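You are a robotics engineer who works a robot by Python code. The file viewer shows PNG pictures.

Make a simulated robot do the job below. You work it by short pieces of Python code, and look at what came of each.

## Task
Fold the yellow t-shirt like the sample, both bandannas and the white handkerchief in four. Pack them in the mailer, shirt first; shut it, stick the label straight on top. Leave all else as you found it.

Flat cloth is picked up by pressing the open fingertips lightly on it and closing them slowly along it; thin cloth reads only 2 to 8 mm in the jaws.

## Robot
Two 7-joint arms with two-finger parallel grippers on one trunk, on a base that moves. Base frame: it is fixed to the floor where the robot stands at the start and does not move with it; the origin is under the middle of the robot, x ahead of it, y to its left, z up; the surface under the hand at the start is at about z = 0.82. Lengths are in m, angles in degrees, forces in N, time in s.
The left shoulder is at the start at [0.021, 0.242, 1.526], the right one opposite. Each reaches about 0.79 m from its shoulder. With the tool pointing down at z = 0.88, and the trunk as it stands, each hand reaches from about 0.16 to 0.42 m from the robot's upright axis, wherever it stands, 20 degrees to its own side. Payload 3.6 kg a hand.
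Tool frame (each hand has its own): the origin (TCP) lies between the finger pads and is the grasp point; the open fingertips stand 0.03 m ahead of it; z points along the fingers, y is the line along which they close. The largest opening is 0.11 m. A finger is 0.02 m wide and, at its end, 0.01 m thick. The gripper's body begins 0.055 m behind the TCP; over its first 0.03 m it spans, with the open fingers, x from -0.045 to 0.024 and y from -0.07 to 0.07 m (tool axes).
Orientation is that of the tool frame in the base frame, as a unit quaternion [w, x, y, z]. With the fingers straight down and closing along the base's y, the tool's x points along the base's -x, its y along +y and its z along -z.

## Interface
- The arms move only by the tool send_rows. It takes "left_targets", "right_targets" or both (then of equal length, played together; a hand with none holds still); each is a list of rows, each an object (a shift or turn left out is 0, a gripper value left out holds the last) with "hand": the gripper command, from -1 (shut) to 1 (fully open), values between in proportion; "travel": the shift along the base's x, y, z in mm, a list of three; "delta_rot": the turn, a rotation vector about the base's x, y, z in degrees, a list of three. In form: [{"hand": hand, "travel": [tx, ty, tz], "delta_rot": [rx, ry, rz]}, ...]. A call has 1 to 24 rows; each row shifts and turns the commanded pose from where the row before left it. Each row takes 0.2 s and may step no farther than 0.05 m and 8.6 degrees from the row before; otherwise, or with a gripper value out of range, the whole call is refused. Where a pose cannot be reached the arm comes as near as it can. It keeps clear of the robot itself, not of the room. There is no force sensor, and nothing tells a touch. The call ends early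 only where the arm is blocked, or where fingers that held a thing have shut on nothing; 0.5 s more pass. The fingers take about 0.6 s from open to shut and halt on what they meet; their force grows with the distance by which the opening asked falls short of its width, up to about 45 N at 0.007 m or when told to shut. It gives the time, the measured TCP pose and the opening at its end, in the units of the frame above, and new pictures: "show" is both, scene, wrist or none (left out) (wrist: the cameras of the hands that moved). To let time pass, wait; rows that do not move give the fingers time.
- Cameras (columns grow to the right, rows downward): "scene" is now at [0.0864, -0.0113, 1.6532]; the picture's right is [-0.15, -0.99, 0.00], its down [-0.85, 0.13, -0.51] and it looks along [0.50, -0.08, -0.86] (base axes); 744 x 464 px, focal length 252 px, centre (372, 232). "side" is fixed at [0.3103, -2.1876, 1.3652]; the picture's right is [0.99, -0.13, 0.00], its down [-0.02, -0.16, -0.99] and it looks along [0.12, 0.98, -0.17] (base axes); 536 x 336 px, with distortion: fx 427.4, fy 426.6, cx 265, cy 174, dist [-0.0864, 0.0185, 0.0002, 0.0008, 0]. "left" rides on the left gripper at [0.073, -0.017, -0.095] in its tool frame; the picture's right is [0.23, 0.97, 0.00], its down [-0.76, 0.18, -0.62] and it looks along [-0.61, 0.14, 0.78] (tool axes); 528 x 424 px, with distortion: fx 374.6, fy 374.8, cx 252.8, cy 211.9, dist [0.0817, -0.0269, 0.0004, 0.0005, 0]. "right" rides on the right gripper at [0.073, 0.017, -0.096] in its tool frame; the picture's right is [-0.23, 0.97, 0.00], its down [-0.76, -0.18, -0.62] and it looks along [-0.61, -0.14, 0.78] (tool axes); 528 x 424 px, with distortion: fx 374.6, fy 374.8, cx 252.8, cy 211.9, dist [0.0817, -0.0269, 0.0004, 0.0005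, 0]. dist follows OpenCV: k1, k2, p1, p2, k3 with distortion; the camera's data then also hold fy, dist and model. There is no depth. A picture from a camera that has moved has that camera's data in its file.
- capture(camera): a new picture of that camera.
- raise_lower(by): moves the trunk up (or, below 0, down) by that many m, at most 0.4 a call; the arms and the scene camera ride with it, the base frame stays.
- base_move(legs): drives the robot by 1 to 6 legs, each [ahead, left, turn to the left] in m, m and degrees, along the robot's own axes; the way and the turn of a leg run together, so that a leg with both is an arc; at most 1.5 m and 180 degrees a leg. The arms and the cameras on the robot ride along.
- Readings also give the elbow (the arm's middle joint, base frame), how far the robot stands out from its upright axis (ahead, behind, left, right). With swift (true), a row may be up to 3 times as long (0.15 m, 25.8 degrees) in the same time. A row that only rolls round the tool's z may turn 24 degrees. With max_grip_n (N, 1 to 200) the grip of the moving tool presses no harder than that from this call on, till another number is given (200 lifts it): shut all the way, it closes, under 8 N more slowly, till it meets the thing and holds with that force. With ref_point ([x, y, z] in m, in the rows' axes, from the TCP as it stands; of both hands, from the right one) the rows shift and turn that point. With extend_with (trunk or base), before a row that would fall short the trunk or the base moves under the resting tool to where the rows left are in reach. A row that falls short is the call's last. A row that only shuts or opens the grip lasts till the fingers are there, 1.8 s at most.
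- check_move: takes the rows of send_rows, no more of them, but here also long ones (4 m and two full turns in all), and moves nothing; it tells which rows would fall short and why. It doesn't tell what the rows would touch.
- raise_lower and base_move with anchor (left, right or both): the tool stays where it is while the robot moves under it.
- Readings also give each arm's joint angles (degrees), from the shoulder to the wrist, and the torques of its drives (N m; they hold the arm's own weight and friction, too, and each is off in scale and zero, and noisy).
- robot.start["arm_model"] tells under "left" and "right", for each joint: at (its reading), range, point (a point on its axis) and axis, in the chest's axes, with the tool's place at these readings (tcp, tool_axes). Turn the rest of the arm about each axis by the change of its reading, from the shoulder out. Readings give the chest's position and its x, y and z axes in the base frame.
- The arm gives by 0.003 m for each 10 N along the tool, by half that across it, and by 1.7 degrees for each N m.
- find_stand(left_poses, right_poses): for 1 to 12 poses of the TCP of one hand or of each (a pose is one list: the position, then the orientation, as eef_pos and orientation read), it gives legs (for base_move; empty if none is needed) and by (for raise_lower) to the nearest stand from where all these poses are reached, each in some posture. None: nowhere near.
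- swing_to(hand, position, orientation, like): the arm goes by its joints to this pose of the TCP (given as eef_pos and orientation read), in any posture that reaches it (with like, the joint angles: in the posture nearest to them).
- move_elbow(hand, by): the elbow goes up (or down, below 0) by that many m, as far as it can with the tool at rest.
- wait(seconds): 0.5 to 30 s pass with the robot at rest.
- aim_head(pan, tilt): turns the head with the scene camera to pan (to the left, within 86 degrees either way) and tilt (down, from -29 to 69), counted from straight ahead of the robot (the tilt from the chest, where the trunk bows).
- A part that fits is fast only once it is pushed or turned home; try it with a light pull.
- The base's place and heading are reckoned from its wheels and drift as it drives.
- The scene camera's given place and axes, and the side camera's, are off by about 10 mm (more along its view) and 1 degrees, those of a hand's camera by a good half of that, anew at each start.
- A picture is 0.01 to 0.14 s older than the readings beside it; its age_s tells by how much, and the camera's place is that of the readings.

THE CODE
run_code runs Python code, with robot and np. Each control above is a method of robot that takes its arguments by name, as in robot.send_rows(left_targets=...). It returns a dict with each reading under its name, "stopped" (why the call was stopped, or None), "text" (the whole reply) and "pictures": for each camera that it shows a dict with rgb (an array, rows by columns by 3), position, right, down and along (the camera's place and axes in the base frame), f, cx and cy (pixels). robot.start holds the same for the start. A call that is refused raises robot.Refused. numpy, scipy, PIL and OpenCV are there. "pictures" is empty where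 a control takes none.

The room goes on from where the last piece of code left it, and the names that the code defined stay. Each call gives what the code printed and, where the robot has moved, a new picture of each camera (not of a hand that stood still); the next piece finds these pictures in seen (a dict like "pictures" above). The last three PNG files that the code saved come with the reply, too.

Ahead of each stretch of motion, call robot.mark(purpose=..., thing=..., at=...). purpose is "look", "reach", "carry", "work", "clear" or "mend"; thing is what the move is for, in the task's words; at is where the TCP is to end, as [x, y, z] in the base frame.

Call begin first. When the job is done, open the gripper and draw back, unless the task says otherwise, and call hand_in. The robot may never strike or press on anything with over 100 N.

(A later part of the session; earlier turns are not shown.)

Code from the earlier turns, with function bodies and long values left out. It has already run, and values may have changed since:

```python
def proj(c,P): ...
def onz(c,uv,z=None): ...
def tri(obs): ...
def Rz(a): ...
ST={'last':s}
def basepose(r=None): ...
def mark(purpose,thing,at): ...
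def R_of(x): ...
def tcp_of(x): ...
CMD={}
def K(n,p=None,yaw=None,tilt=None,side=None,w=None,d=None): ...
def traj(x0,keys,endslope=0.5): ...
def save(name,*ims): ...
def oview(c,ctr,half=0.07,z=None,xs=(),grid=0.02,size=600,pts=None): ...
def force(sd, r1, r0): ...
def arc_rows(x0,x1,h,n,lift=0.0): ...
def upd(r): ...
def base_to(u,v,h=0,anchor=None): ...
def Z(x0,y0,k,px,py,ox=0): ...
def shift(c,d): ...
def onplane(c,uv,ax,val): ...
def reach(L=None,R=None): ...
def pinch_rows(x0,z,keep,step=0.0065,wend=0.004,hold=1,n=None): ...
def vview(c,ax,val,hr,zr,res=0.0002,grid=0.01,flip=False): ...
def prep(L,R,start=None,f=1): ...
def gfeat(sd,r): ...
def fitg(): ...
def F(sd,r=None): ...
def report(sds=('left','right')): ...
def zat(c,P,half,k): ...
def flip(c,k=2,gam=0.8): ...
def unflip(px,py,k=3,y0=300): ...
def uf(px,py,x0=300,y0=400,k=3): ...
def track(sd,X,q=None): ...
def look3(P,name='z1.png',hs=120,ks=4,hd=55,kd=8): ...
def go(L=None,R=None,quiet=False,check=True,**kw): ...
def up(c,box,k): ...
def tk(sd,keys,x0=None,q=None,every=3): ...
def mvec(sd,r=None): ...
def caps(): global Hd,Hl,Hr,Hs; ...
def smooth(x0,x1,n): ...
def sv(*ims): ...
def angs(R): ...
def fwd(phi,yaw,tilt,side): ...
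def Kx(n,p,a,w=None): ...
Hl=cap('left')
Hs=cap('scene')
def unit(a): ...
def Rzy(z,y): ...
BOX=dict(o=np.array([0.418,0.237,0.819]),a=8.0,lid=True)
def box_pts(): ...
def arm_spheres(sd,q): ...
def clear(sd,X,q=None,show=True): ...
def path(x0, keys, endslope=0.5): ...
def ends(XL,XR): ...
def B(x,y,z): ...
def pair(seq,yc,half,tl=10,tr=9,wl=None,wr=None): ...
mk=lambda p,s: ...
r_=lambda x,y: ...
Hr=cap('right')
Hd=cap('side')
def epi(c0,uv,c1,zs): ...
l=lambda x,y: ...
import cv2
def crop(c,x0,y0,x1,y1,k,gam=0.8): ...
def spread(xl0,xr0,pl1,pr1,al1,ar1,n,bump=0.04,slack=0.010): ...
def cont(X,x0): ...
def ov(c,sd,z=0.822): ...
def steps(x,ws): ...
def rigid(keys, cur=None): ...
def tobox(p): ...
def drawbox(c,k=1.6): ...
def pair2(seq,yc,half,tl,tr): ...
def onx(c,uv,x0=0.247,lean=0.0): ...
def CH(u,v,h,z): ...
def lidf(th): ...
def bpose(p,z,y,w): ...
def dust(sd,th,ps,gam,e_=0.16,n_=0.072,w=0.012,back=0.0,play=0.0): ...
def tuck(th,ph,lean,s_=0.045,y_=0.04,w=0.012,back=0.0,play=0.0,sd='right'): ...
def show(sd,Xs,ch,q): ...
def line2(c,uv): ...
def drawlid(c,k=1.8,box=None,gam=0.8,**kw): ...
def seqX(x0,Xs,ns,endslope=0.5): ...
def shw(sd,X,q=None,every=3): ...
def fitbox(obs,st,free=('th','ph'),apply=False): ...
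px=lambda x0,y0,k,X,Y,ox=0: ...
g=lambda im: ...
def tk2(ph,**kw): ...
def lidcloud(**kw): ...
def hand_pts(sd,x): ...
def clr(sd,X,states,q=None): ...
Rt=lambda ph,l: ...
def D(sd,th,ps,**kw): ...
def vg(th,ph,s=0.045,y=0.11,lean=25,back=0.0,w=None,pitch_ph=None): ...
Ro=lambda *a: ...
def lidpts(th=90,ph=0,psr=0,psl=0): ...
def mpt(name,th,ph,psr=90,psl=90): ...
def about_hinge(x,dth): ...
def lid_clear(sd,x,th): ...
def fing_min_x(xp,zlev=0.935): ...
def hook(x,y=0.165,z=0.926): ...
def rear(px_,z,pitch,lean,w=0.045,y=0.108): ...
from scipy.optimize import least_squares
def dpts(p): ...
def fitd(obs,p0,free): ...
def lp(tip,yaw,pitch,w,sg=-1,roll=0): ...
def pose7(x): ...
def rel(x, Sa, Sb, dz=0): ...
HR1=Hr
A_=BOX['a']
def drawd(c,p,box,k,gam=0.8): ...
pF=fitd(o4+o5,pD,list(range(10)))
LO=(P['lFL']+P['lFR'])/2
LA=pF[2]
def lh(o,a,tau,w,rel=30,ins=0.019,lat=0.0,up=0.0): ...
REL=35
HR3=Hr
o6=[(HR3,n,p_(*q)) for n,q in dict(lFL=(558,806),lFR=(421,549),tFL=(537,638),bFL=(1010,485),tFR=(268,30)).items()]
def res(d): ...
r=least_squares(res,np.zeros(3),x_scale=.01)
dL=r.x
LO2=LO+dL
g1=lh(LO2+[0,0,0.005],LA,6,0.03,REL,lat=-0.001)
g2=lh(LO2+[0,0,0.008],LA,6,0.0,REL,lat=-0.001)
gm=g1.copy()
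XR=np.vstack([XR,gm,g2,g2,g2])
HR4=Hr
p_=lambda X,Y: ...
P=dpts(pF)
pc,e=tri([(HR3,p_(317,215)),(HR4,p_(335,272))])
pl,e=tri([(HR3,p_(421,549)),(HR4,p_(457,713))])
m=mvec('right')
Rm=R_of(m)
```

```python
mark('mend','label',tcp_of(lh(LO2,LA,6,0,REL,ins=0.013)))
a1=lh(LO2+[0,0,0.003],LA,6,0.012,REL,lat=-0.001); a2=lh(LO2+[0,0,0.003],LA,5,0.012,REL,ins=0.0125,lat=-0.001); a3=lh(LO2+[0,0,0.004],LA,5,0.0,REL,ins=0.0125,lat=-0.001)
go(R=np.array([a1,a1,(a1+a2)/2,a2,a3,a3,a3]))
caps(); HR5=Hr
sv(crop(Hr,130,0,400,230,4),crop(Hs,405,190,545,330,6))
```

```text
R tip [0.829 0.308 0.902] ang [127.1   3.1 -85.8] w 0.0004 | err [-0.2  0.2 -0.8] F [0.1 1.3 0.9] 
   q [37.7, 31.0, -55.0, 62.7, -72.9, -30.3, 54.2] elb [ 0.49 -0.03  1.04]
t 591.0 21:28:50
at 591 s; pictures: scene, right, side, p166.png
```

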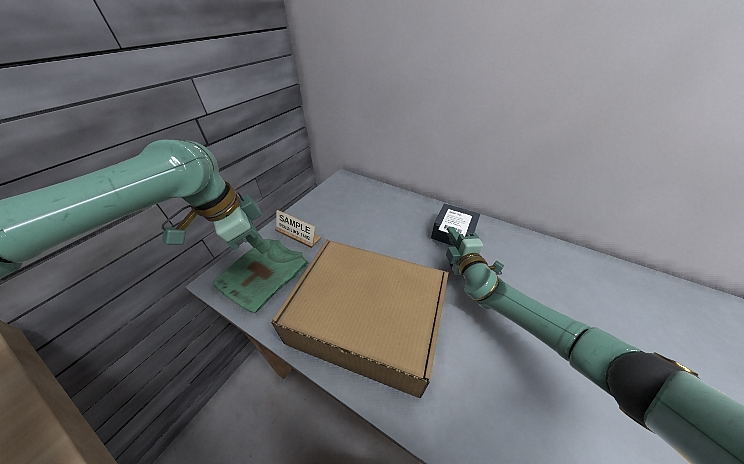

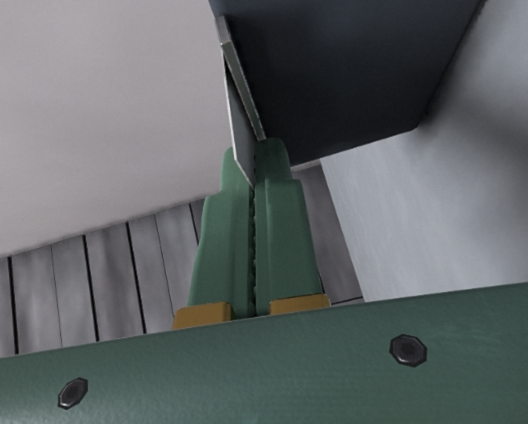

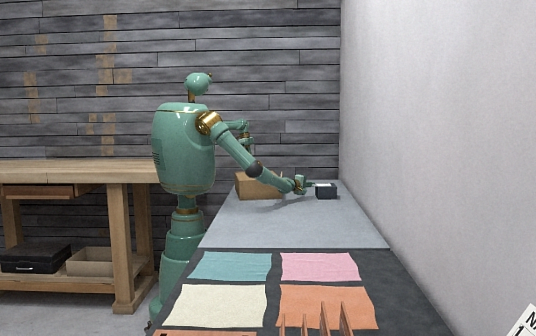

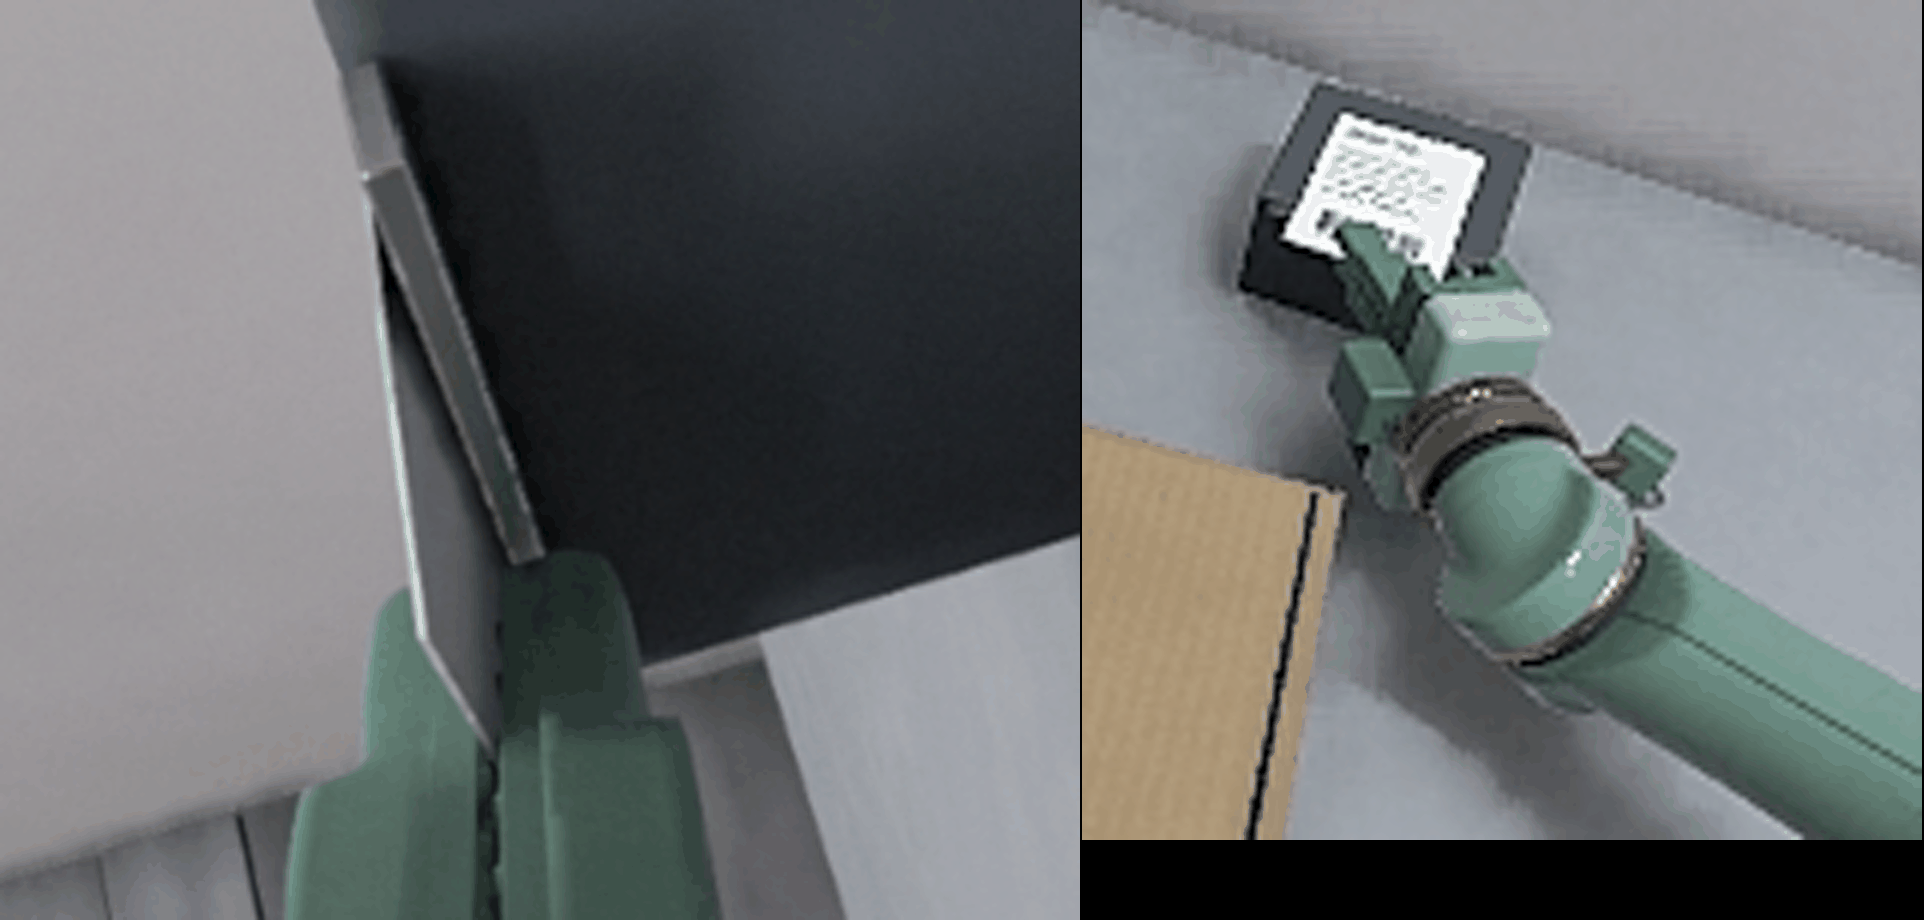

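```python
x0=CMD['right'].copy(); GR=dict(ins=0.0125,lat=-0.001)
b1=lh(LO2+[-0.003,0,0.018],LA,6,0,REL,**GR); b2=lh(LO2+[-0.022,-0.006,0.07],LA,7,0,REL,**GR)
XR=seqX(x0,[b1,b2],[3,3]); clr('right',XR,dict(th=0,ph=90,psr=90,psl=90))
mark('carry','label',B(0.05,0.15,0.96))
go(R=XR)
caps(); HR6=Hr
sv(Hr['rgb'],crop(Hs,405,180,545,320,6),crop(Hd,285,160,345,205,10))
```

```text
right {'body': (0.028, 5), 'fore': (0.048, 2), 'wrist': (0.037, 3), 'flange': (0.037, 3)}
R tip [0.807 0.301 0.967] ang [126.8   3.6 -84.5] w 0.0004 | err [ 0.5 -0.3 -1.4] F [-0.8 -0.8  0.6] 
   q [36.3, 40.0, -53.2, 84.7, -39.5, -34.7, 24.6] elb [ 0.5  -0.08  1.06]
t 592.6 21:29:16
at 593 s; pictures: scene, right, side, p167.png
```

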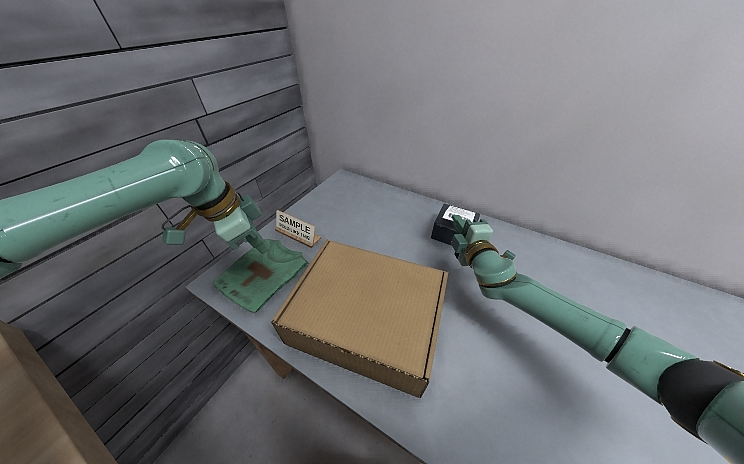

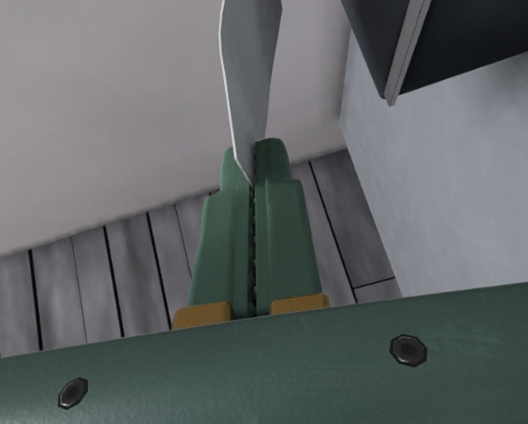

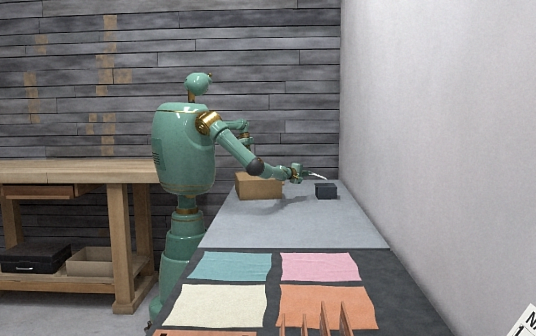

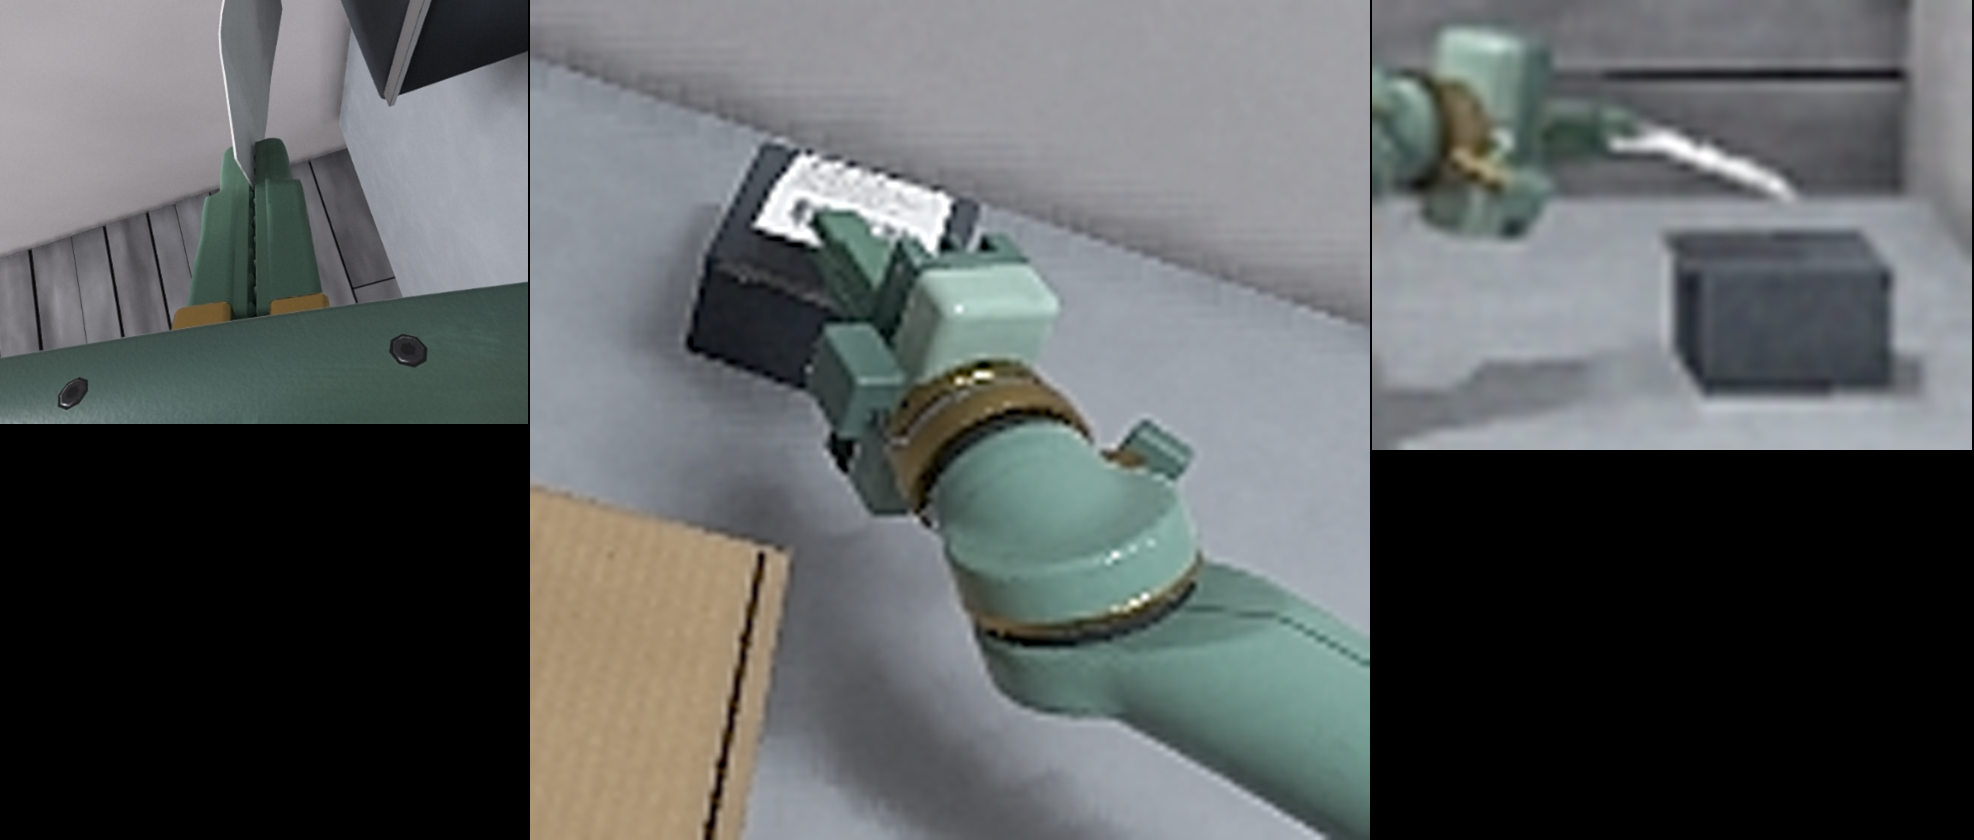

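```python
S2=(-0.03,0.13,10)
H1=lh(B(0.185,0.150,1.045),A_,14,0,REL,**GR); print(H1)
mid=lh([0.72,0.335,1.03],7,11,0,REL,**GR)
XR=seqX(CMD['right'],[mid,H1],[4,5]); clr('right',XR,dict(th=0,ph=90,psr=90,psl=90)); o=shw('right',XR); print(reach(None,XR)[:200])
q=o[-1,:7]; ql=np.array(ST['last']['left_joint angles'])
for t in(0.33,0.66,1):
    S=np.array(basepose())*(1-t)+np.array(S2)*t; ch=CH(*S,1.27)
    q=show('right',[H1],ch,q); ql=show('left',[CMD['left']],ch,ql)
q=show('right',[lh(B(0.11,0.155,1.02),A_,14,0,REL,**GR),lh(B(0.045,0.157,0.99),A_,14,0,REL,**GR),lh(B(0.042,0.157,0.96),A_,17,0,REL,**GR),lh(B(0.0,0.157,0.97),A_,17,0,REL,**GR)],ch,q)
for yaw,tilt in((-60,15),(-45,20),(-79,15)):
    show('left',[np.r_[B(0.145,0.157,0.936),yaw,tilt,0,0]],ch,ql)
```

```text
[  0.564   0.405   1.042 134.813   7.976 -78.457   0.   ]
right {'body': (0.016, 0), 'wrist': (0.053, 0), 'flange': (0.051, 0)}
r [0.371 0.036 1.017] [130.   6. -82.] q [ 41.  45. -58. 101. -17. -45.  13.] err [0. 0.] elb [ 0.06 -0.33  1.08] wr [ 0.18 -0.08  1.05]
r [0.288 0.091 1.036] [133.   7. -80.] q [ 39.  40. -61. 115.  -8. -61.   9.] err [0. 0.] elb [ 0.05 -0.31  1.07] wr [ 0.11 -0.03  1.07]
r [0.197 0.149 1.042] [135.   8. -78.] q [ 35.  28. -64. 122.  -6. -77.   6.] err [0. 0.] elb [ 0.03 -0.26  1.03] wr [0.02 0.02 1.09]
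every row is in reach
r [0.197 0.149 1.042] [135.   8. -78.] q [ 44.  22. -67. 109.  -4. -65.   2.] err 0.0 0.0 elb [-0.02 -0.26  1.04] wr [0.02 0.02 1.09]
l [0.114 0.384 1.011] [-29.  15.   0.] q [ 81.  51. -78.  92. 112. -91.  12.] err 0.0 0.0 elb [-0.2   0.52  1.22] wr [0.07 0.42 1.22]
r [0.197 0.149 1.042] [135.   8. -78.] q [ 53.  13. -71.  92.  -3. -52.  -1.] err 0.0 0.0 elb [-0.07 -0.25  1.07] wr [0.02 0.02 1.09]
l [0.114 0.384 1.011] [-29.  15.   0.] q [ 81.  56. -77.  87. 113. -90.   9.] err 0.0 0.0 elb [-0.21  0.51  1.23] wr [0.07 0.42 1.22]
r [0.197 0.149 1.042] [135.   8. -78.] q [ 61.  -1. -75.  69.  -4. -35.  -4.] err 0.0 0.0 elb [-0.13 -0.23  1.1 ] wr [0.02 0.02 1.09]
l [0.114 0.384 1.011] [-29.  15.   0.] q [ 80.  62. -76.  81. 115. -90.   5.] err 0.0 0.0 elb [-0.21  0.49  1.23] wr [0.07 0.42 1.22]
r [0.122 0.154 1.017] [135.   8. -78.] q [ 51.   2. -75.  84.  -9. -47.  -2.] err 0.0 0.0 elb [-0.16 -0.24  1.06] wr [-0.05  0.03  1.06]
r [0.057 0.156 0.987] [135.   8. -78.] q [ 42.   4. -77.  92. -16. -53.   1.] err 0.0 0.0 elb [-0.2  -0.25  1.02] wr [-0.12  0.03  1.03]
r [0.054 0.156 0.956] [134.  10. -76.] q [ 40.   4. -77.  89. -17. -50.   3.] err 0.0 0.0 elb [-0.2  -0.25  1.02] wr [-0.12  0.03  1.01]
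r [0.012 0.156 0.966] [134.  10. -76.] q [ 36.   5. -78.  97. -17. -57.   1.] err 0.0 0.0 elb [-0.22 -0.25  1.  ] wr [-0.16  0.03  1.02]
l [0.145 0.157 0.936] [-60.  15.   0.] q [ 76.  32. -79.  70. 108. -86.  -9.] err 0.0 0.0 elb [-0.12  0.37  1.18] wr [0.13 0.21 1.15]
l [0.145 0.157 0.936] [-45.  20.   0.] q [ 74.  36. -79.  78. 101. -77.   6.] err 0.0 0.0 elb [-0.13  0.39  1.18] wr [0.1  0.22 1.14]
l [0.145 0.157 0.936] [-79.  15.   0.] q [ 76.  28. -76.  63. 113. -93. -30.] err 0.0 0.0 elb [-0.11  0.35  1.18] wr [0.14 0.21 1.15]
at 593 s; pictures: scene, side
```

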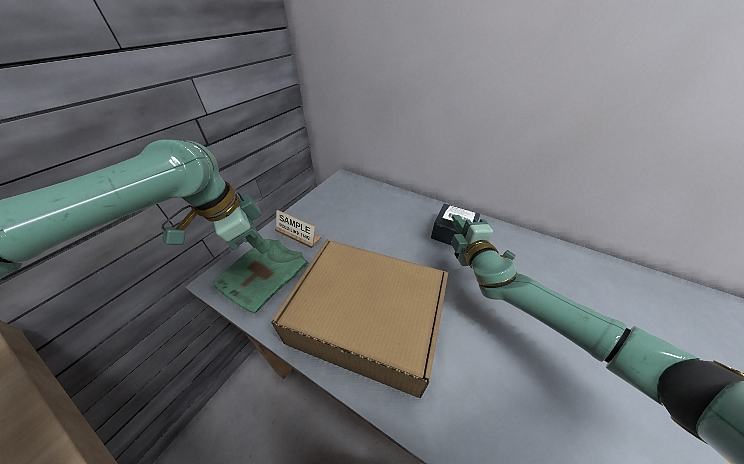

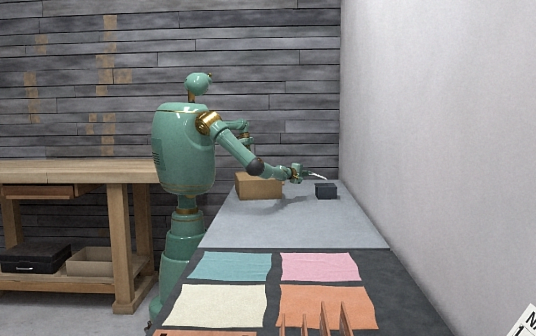

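```python
up=lh([0.778,0.305,1.02],4,9,0,REL,**GR); mid=lh([0.68,0.35,1.045],7,12,0,REL,**GR); H1=lh(B(0.178,0.153,1.04),A_,14,0,REL,**GR)
XR=seqX(CMD['right'],[up,mid,H1],[2,3,5]); clr('right',XR,dict(th=0,ph=90,psr=90,psl=90))
mark('carry','label',tcp_of(lh(B(0.042,0.157,0.96),A_,17,0,REL,**GR)))
go(R=XR)
caps(); HS7,HR7,HD7,HL7=Hs,Hr,Hd,Hl
sv(crop(Hs,260,210,470,410,4),Hl['rgb'],Hr['rgb'])
```

```text
right {'body': (0.027, 0)}
R tip [0.556 0.406 1.037] ang [134.9   8.2 -78.6] w 0.0004 | err [-0.1 -0.5 -0.1] F [-0.7 -1.3  1. ] 
   q [34.6, 28.1, -65.4, 122.4, -7.3, -78.3, 7.6] elb [ 0.48 -0.03  1.02]
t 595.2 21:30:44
at 595 s; pictures: scene, right, side, p168.png
```

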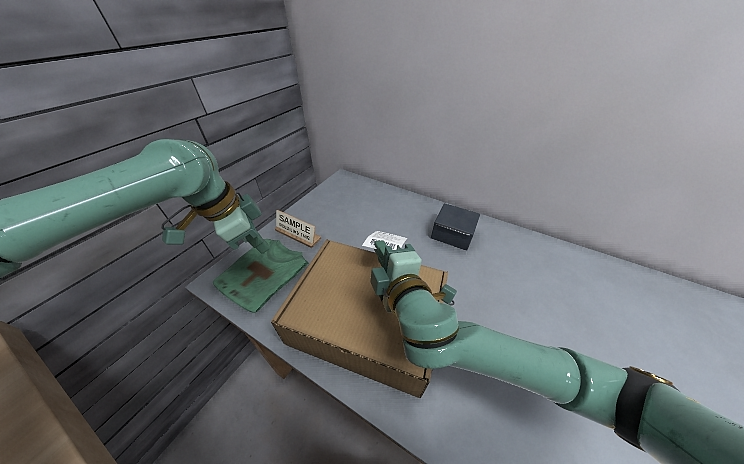

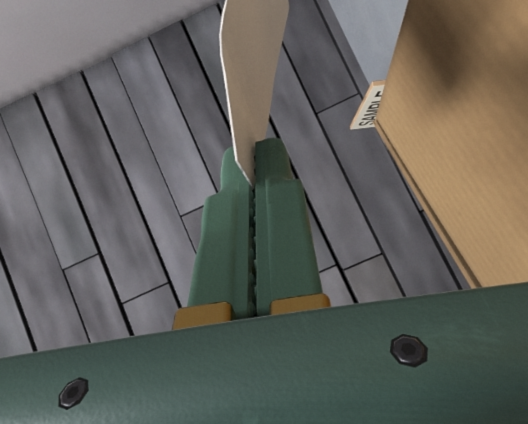

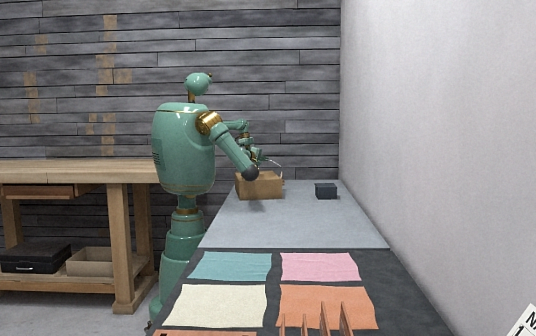

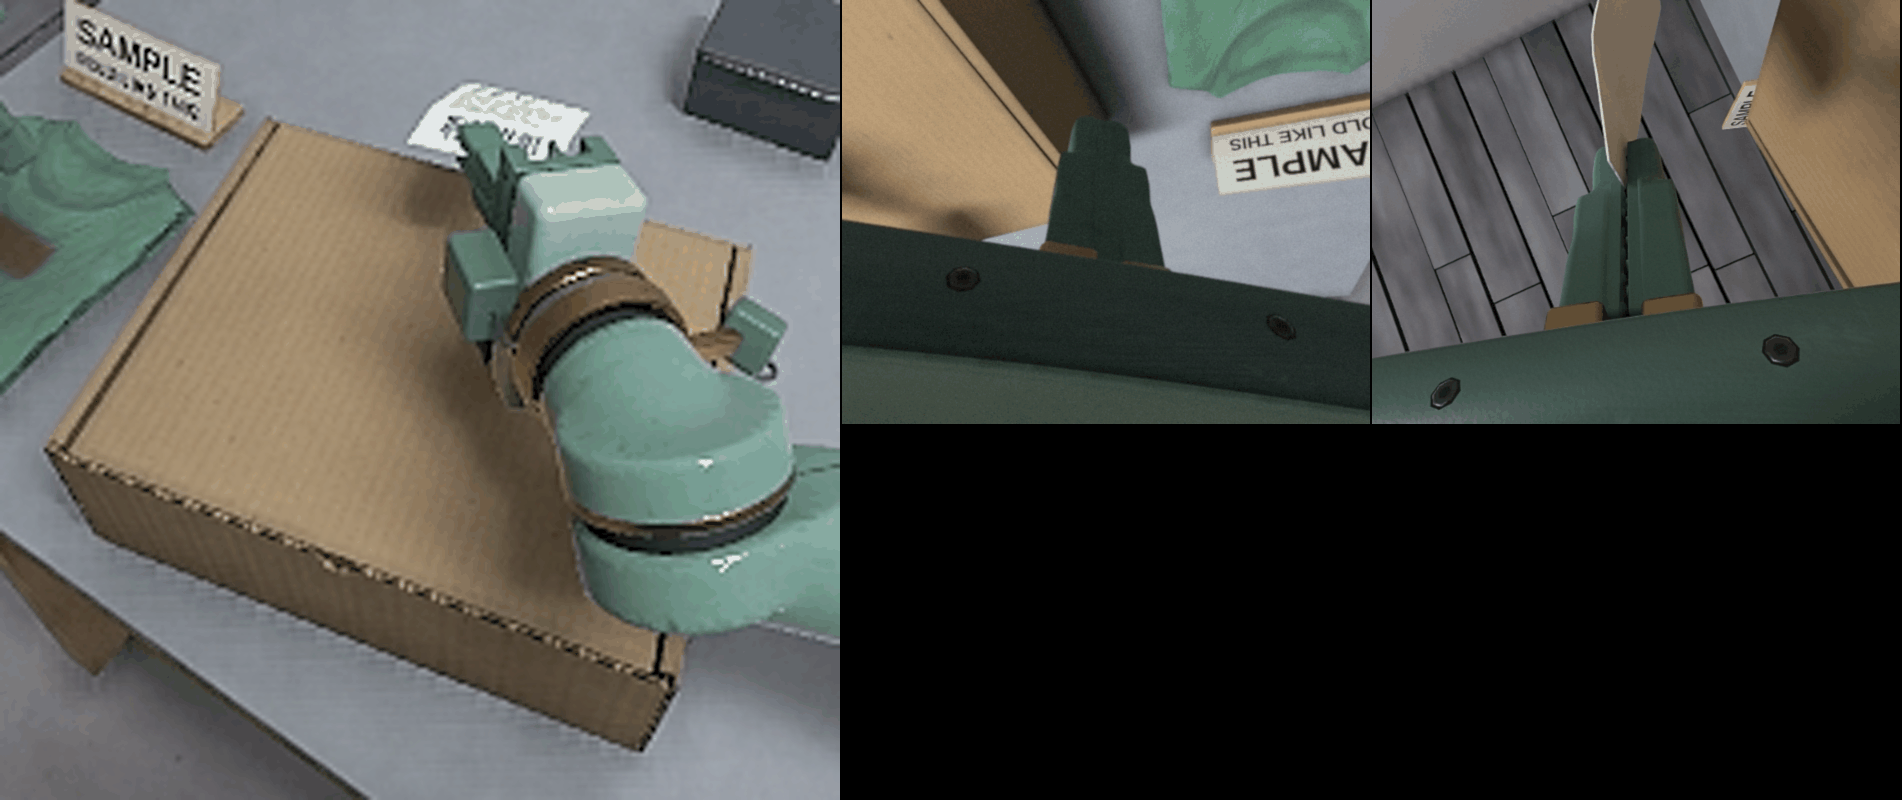

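```python
r=base_to(*S2,anchor='both'); print(r['stopped'],[l for l in r['text'].split('\n') if l.startswith(('chest','stands')) or ':' not in l[:25]])
caps(); HS8,HR8,HD8,HL8=Hs,Hr,Hd,Hl
sv(crop(Hs,190,190,400,380,4),Hl['rgb'],crop(Hd,225,135,305,205,7))
```

```text
base [-0.034  0.131 10.3  ]
L tip [0.439 0.621 1.01 ] ang [-29.1  15.1  -0.2] w 0.0000 | err [0. 0. 0.] F [ 0.6 -0.4  0.6] 
   q [78.9, 60.6, -74.6, 79.4, 114.8, -90.7, 4.6] elb [0.1  0.66 1.23]
R tip [0.557 0.406 1.036] ang [134.9   8.  -78.8] w 0.0004 | err [0. 0. 0.] F [0.6 0.1 0.3] 
   q [60.3, -1.1, -75.2, 68.2, -6.6, -35.1, -1.7] elb [ 0.31 -0.02  1.1 ]
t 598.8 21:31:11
None ['trunk travel left (down, up): [-0.383, 0.38]', 'stands out: [0.64, 0.31, 0.57, 0.3]', 'chest position: [0.0178, 0.132, 1.2694]', 'chest axes: [[0.9962, 0.0231, -0.084], [-0.0232, 0.9997, -0.0002], [0.084, 0.0022, 0.9965]]']
at 599 s; pictures: scene, side, p169.png
```

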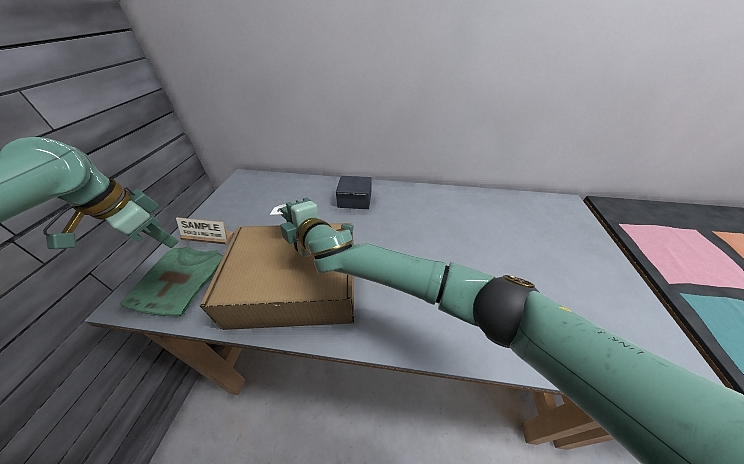

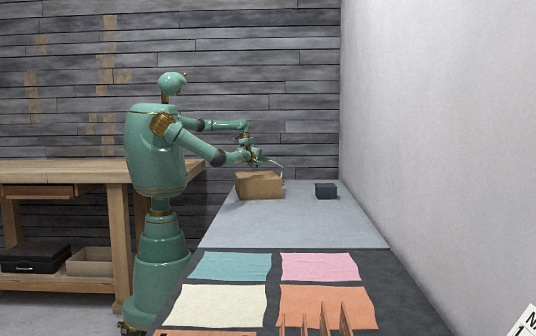

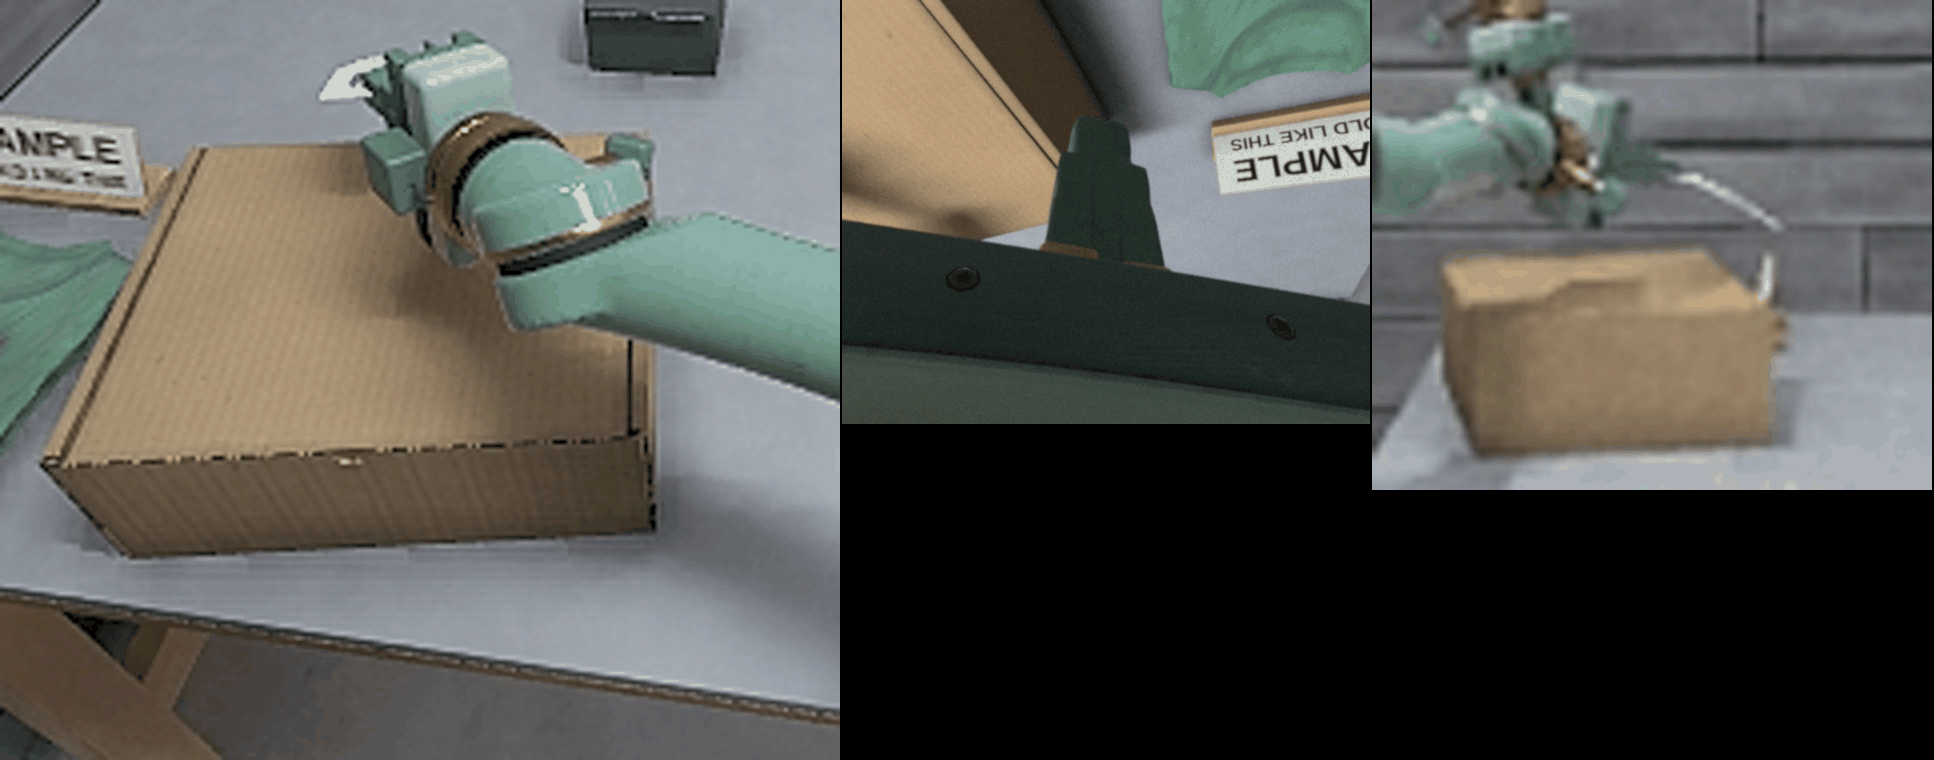

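```python
p_=lambda X,Y:px(190,190,4,X,Y)
BOX0=dict(BOX)
fitbox([(Hs,'FL',p_(42,466),1),(Hs,'FR',p_(655,436),1),(Hs,'FLb',p_(128,558),1),(Hs,'FRb',p_(657,530),1),(Hs,'BL',p_(194,147),1),(Hs,'BR',p_(648,131),1)],dict(th=0,ph=90),apply=True)
RB=Rz(BOX['a']);A_=BOX['a']
def camat(sd,x,c0):
    m=mvec(sd); Rm=R_of(m); Rx_=R_of(x); c=dict(c0); Mx=Rx_@Rm.T
    c['position']=x[:3]+Mx@(c0['position']-m[:3])
    for k in('right','down','along'): c[k]=Mx@np.array(c0[k])
    return c
def labpts(o,a,tau,b=(0,13,22)):
    Rl=Rz(a); p=np.array(o,float); out=[p.copy()]
    for d in b:
        t=np.radians(tau+d); p=p+Rl@[0.04*np.cos(t),0,-0.04*np.sin(t)]; out.append(p.copy())
    return np.array([[q+Rl@[0,s*0.04,0] for s in(1,-1)] for q in out])
HV=B(0.076,0.157,1.016); hv=lh(HV,A_,20,0,REL,**GR); LP=labpts(HV,A_,20)
def hh(xl,xr):
    a=hand_pts('left',xl); b=hand_pts('right',xr); A=np.array([s[0] for s in a]); Bq=np.array([s[0] for s in b])
    D=np.linalg.norm(A[:,None]-Bq[None],axis=2)-np.array([s[1] for s in a])[:,None]-np.array([s[1] for s in b])[None]
    i,j=np.unravel_index(D.argmin(),D.shape); return round(D.min(),3),a[i][2],b[j][2]
fin=lh(B(0.068,0.157,0.975),A_,35,0,REL,**GR)
ims=[]
for yaw,tilt,pp in((-60,15,(0.165,0.175,1.04)),(-79,12,(0.16,0.16,1.04)),(-79,5,(0.17,0.15,1.05))):
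    xl=np.r_[B(*pp),yaw,tilt,0,0]; c=camat('left',xl,Hl); im=Hl['rgb'].copy()
    im[:110]=128
    cv2.polylines(im,[proj(c,np.vstack([LP[:,0],LP[::-1,1]])).astype(np.int32)],True,(255,0,0),1)
    E=[B(x,y,.933) for x,y in [(t,0.316) for t in np.linspace(0,.25,20)]+[(.25,t) for t in np.linspace(.316,0,20)]+[(t,0) for t in np.linspace(.25,0,20)]+[(0,t) for t in np.linspace(0,.316,20)]]
    for q in proj(c,E): cv2.circle(im,tuple(np.clip(q,-999,999).astype(int)),2,(0,255,0),-1)
    ims.append(im); print(yaw,tilt,hh(xl,hv),hh(np.r_[B(0.16,0.157,0.936),yaw,tilt,0,0],fin),np.min(np.linalg.norm(LP.reshape(-1,3)-xl[:3],axis=1)).round(3))
sv(*ims)
XX=seqX(hv,[lh(B(0.076,0.157,0.998),A_,20,0,REL,**GR),fin],[2,5]); clr('right',XX,dict(th=0,ph=90,psr=90,psl=90)); shw('right',XX)
```

```text
box [0.396 0.221] 10.35 {'th': np.float64(0.0), 'ph': np.float64(90.0)} res [ 0.5 -0.2 -1.4 -0.3  0.8  0.6  0.4  0.4 -0.2  0.1  0.1 -0. ]
-60 15 (np.float64(0.069), 'finger', 'finger') (np.float64(0.031), 'body', 'finger') 0.066
-79 12 (np.float64(0.061), 'finger', 'finger') (np.float64(0.038), 'body', 'finger') 0.07
-79 5 (np.float64(0.068), 'body', 'body') (np.float64(0.036), 'body', 'finger') 0.08
right {'finger': (0.026, 6), 'body': (0.013, 4), 'cam': (0.033, 6), 'flange': (0.058, 4)}
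r [0.087 0.156 0.987] [133.  13. -71.] q [ 49.   3. -76.  88.   1. -53.  -1.] err [0. 0.] elb [-0.17 -0.25  1.05] wr [-0.08  0.03  1.06]
r [0.08  0.156 0.971] [131.  18. -63.] q [ 50.   3. -76.  88.  14. -56.  -2.] err [0. 0.] elb [-0.16 -0.25  1.05] wr [-0.07  0.03  1.07]
r [0.078 0.156 0.968] [130.  19. -60.] q [ 51.   3. -76.  88.  18. -57.  -3.] err [0. 0.] elb [-0.16 -0.25  1.06] wr [-0.07  0.03  1.07]
at 599 s; pictures: p170.png
```

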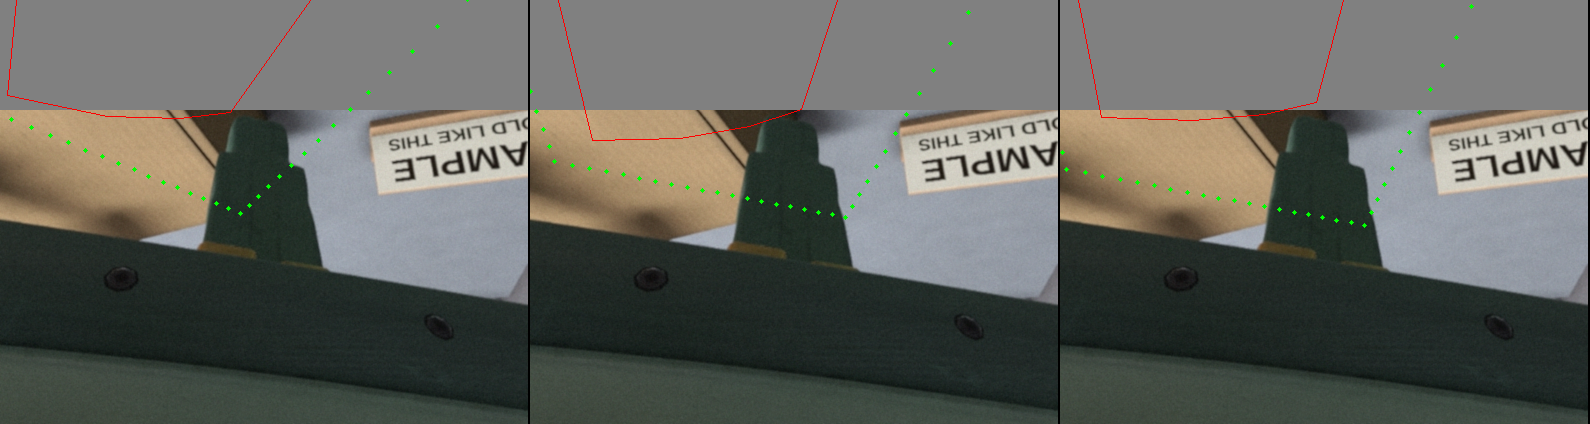

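```python
XR=seqX(CMD['right'],[hv],[6]); lhv=np.r_[B(0.168,0.20,1.03),-62,15,0,0]
XL=traj(CMD['left'],[K(8,p=lhv[:3],yaw=-62,tilt=15,side=0)])
print([hh(a,XR[min(i,len(XR)-1)])[0] for i,a in enumerate(XL)])
clr('right',XR,dict(th=0,ph=90,psr=90,psl=90)); clr('left',XL,dict(th=0,ph=90,psr=90,psl=90))
mark('carry','label',tcp_of(fin))
go(L=XL,R=XR)
caps(); HS9,HR9,HD9,HL9=Hs,Hr,Hd,Hl
sv(crop(Hl,0,0,528,300,2),crop(Hs,200,200,380,340,5))
```

```text
[np.float64(0.168), np.float64(0.148), np.float64(0.126), np.float64(0.109), np.float64(0.099), np.float64(0.092), np.float64(0.084), np.float64(0.079)]
right {'body': (0.035, 5), 'cam': (0.059, 5)}
left {}
L tip [0.524 0.448 1.03 ] ang [-62.   14.9   0. ] w 0.0000 | err [-1.  -0.2 -0.5] F [ 0.1 -0.6  1.1] 
   q [83.7, 33.1, -73.5, 64.8, 118.7, -101.5, -11.0] elb [0.22 0.57 1.22]
R tip [0.455 0.39  1.012] ang [133.8  11.5 -73.3] w 0.0004 | err [0.1 0.1 0.1] F [0.8 0.8 0.4] 
   q [49.6, 3.3, -75.2, 90.9, 0.9, -55.3, -2.2] elb [ 0.28 -0.05  1.05]
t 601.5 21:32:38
at 602 s; pictures: scene, right, left, side, p171.png
```

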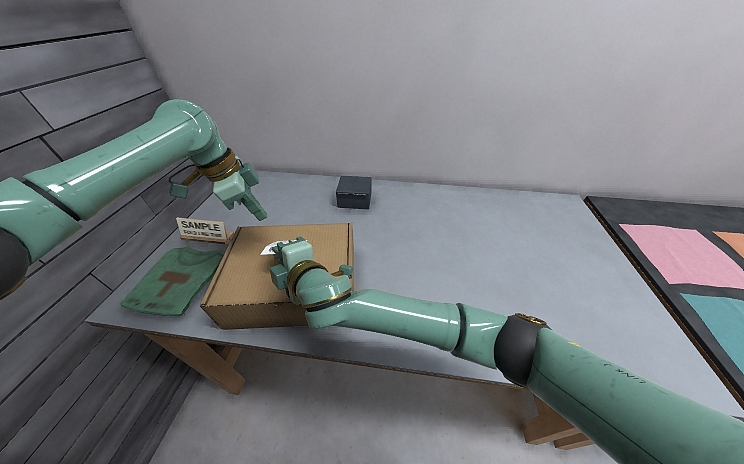

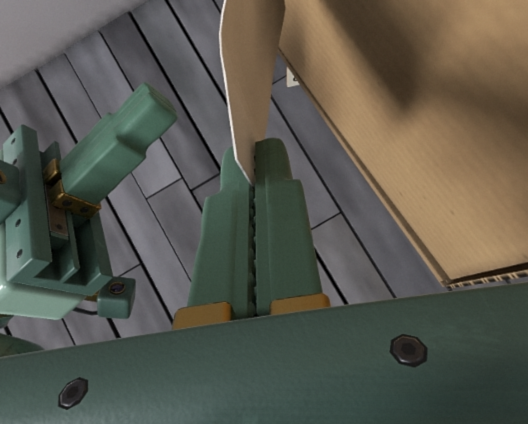

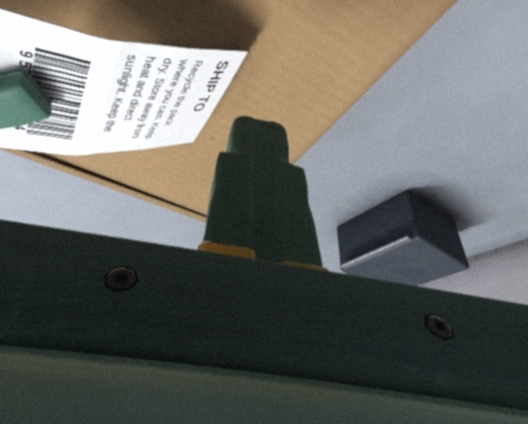

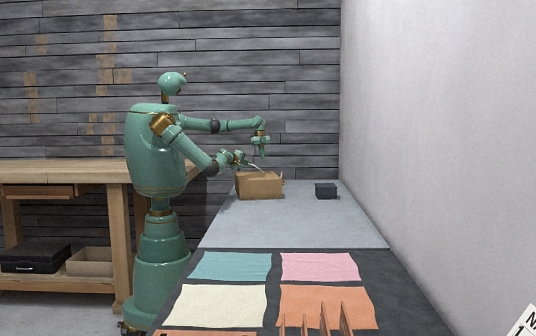

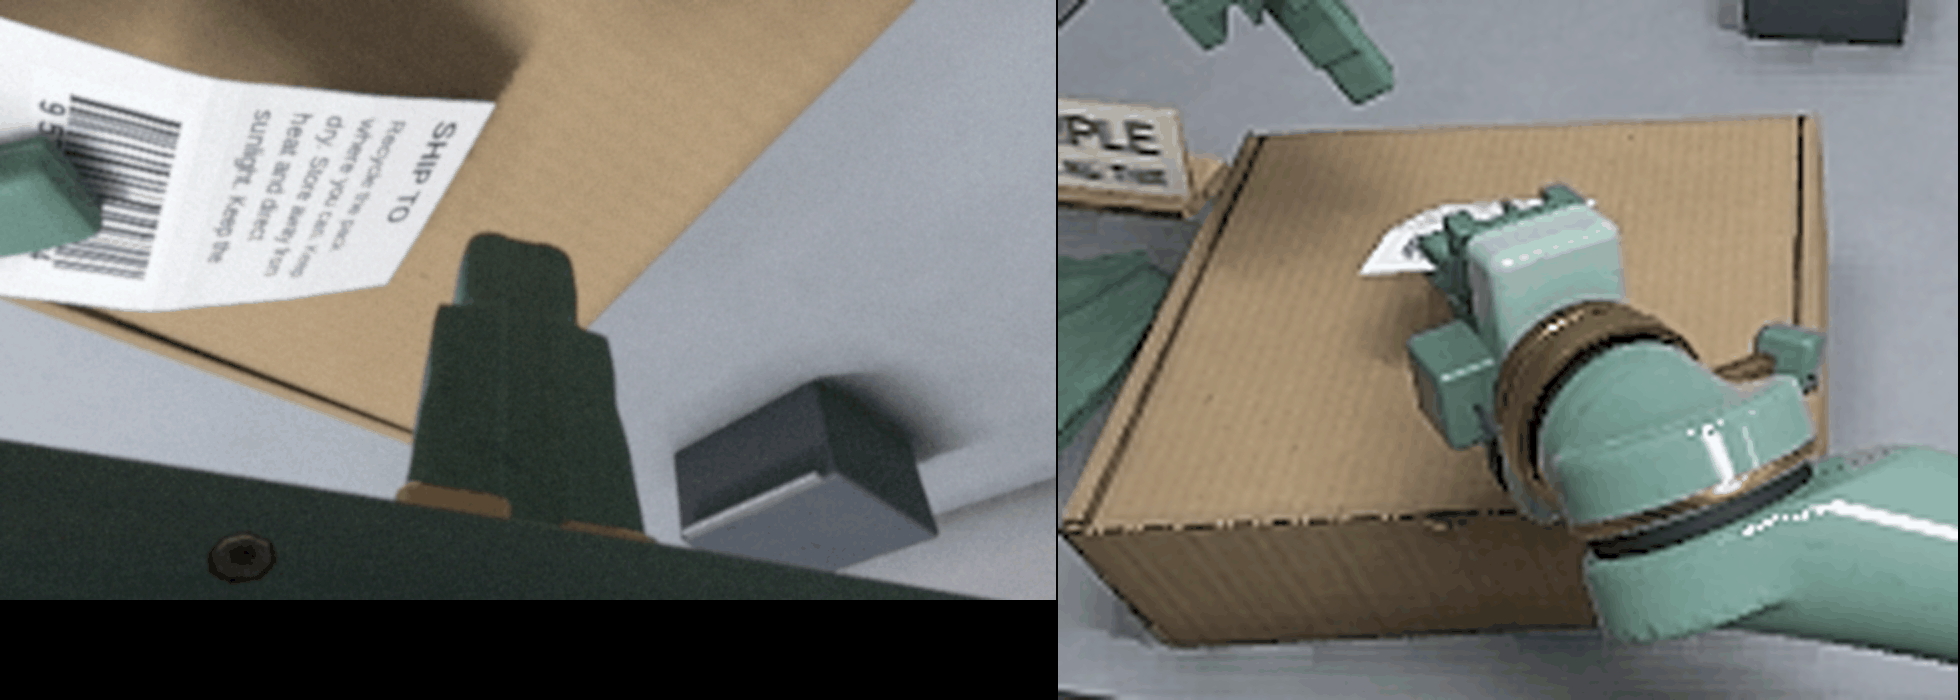

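```python
def edge_pts(c,a,b,n=30,hw=5,chan=None):
    im=c['rgb'].astype(np.float32); g=im[...,2] if chan is None else chan(im)
    g=cv2.GaussianBlur(g,(0,0),0.8); a,b=np.array(a,float),np.array(b,float); d=(b-a)/np.linalg.norm(b-a); nn=np.array([-d[1],d[0]]); out=[]
    s=np.arange(-hw,hw+.01,0.25)
    for t in np.linspace(0.06,0.94,n):
        p=a+(b-a)*t; q=p+s[:,None]*nn
        v=cv2.remap(g,q[:,0].astype(np.float32)[None],q[:,1].astype(np.float32)[None],cv2.INTER_LINEAR)[0]
        gr=np.abs(np.gradient(v)); gr=np.maximum(gr-0.4*gr.max(),0); out.append(p+nn*(gr*s).sum()/gr.sum())
    return np.array(out)
def line_on(c,pts,z):
    P=onz(c,pts,z); m=P.mean(0); d=np.linalg.svd(P[:,:2]-m[:2])[2][0]; ang=np.degrees(np.arctan2(d[1],d[0]))
    return (ang+45)%90-45,m,np.std((P[:,:2]-m[:2])@[-d[1],d[0]])
p_=lambda X,Y:px(0,0,2,X,Y)
for nm,a,b,z in[('back',p_(912,2),p_(590,327),0.934),('right',p_(2,300),p_(408,441),0.9325),('far',p_(497,103),p_(387,286),0.952)]:
    an,m,s=line_on(Hl,edge_pts(Hl,a,b),z); print(nm,round(an,2),tobox(m).round(4),round(s*1000,2))
for z in(0.945,0.95,0.955,0.96):
    P=onz(Hl,[p_(497,103),p_(387,286)],z); print(z,tobox(P[0]).round(4),tobox(P[1]).round(4),np.linalg.norm(P[0]-P[1]).round(4))
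for z in(0.99,0.995,1.0):
    P=onz(Hl,[p_(212,79),p_(155,312)],z); print(z,tobox(P[0]).round(4),tobox(P[1]).round(4),np.linalg.norm(P[0]-P[1]).round(4))
print(line_on(Hl,np.array([p_(181,123),p_(163,200),p_(145,278)]),1.003))
p_=lambda X,Y:px(200,200,5,X,Y,1058)
print('near-left',tobox(onz(Hs,[p_(1360,275)],1.016)[0]))
print('tip',tobox(onz(Hl,[px(0,0,2,80,185)],1.022)[0]),tobox(mvec('right')))
```

```text
back 9.89 [0.243 0.198 0.934] 0.07
right 12.5 [0.124 0.007 0.932] 0.86
far 10.19 [0.164 0.155 0.952] 0.11
0.945 [0.166 0.185 0.945] [0.166 0.107 0.945] 0.0788
0.95 [0.165 0.188 0.95 ] [0.165 0.112 0.95 ] 0.0768
0.955 [0.164 0.191 0.955] [0.164 0.116 0.955] 0.0747
0.96 [0.163 0.194 0.96 ] [0.163 0.121 0.96 ] 0.0726
0.99 [0.104 0.183 0.99 ] [0.105 0.104 0.99 ] 0.0793
0.995 [0.105 0.187 0.995] [0.105 0.111 0.995] 0.0766
1.0 [0.105 0.191 1.   ] [0.106 0.117 1.   ] 0.0738
(np.float64(10.412466883522058), array([0.468, 0.394, 1.003]), np.float64(3.2180155803275724e-05))
near-left [0.067 0.184 1.016]
tip [0.092 0.173 1.022] [0.088 0.156 1.012]
at 602 s; pictures: none, as the robot has not moved
```

```python
tch=lh(B(0.075,0.157,1.003),A_-0.1,20,0,REL,**GR); md=lh(B(0.068,0.157,0.988),A_-0.1,27,0,REL,**GR); fin=lh(B(0.0615,0.157,0.974),A_-0.1,34,0,REL,**GR)
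XR=seqX(CMD['right'],[tch,md,fin],[2,3,3]); clr('right',XR,dict(th=0,ph=90,psr=90,psl=90))
lpre=B(0.150,0.156,0.960)
XL=traj(CMD['left'],[K(2,p=CMD['left'][:3]),K(6,p=lpre,tilt=10)])
print([hh(a,XR[min(i,len(XR)-1)])[0] for i,a in enumerate(XL)])
mark('carry','label',tcp_of(fin))
go(L=XL,R=XR)
caps()
sv(crop(Hl,0,0,528,300,2),crop(Hr,130,0,528,300,2))
```

```text
right {'finger': (0.025, 7), 'body': (0.017, 5), 'cam': (0.031, 7), 'flange': (0.059, 7)}
[np.float64(0.081), np.float64(0.084), np.float64(0.083), np.float64(0.077), np.float64(0.065), np.float64(0.053), np.float64(0.044), np.float64(0.036)]
L tip [0.514 0.401 0.96 ] ang [-62.    9.9   0.1] w 0.0000 | err [-1.2 -0.   0.3] F [ 0.1 -0.7  0.8] 
   q [78.4, 27.7, -77.5, 66.7, 109.6, -96.3, -6.0] elb [0.23 0.54 1.19]
R tip [0.438 0.387 0.967] ang [130.3  18.6 -61.2] w 0.0004 | err [-0.4  0.2  0.1] F [0.4 0.3 0.4] 
   q [49.5, 3.0, -75.6, 89.3, 15.3, -58.3, -2.1] elb [ 0.28 -0.05  1.05]
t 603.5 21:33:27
at 603 s; pictures: scene, right, left, side, p172.png
```

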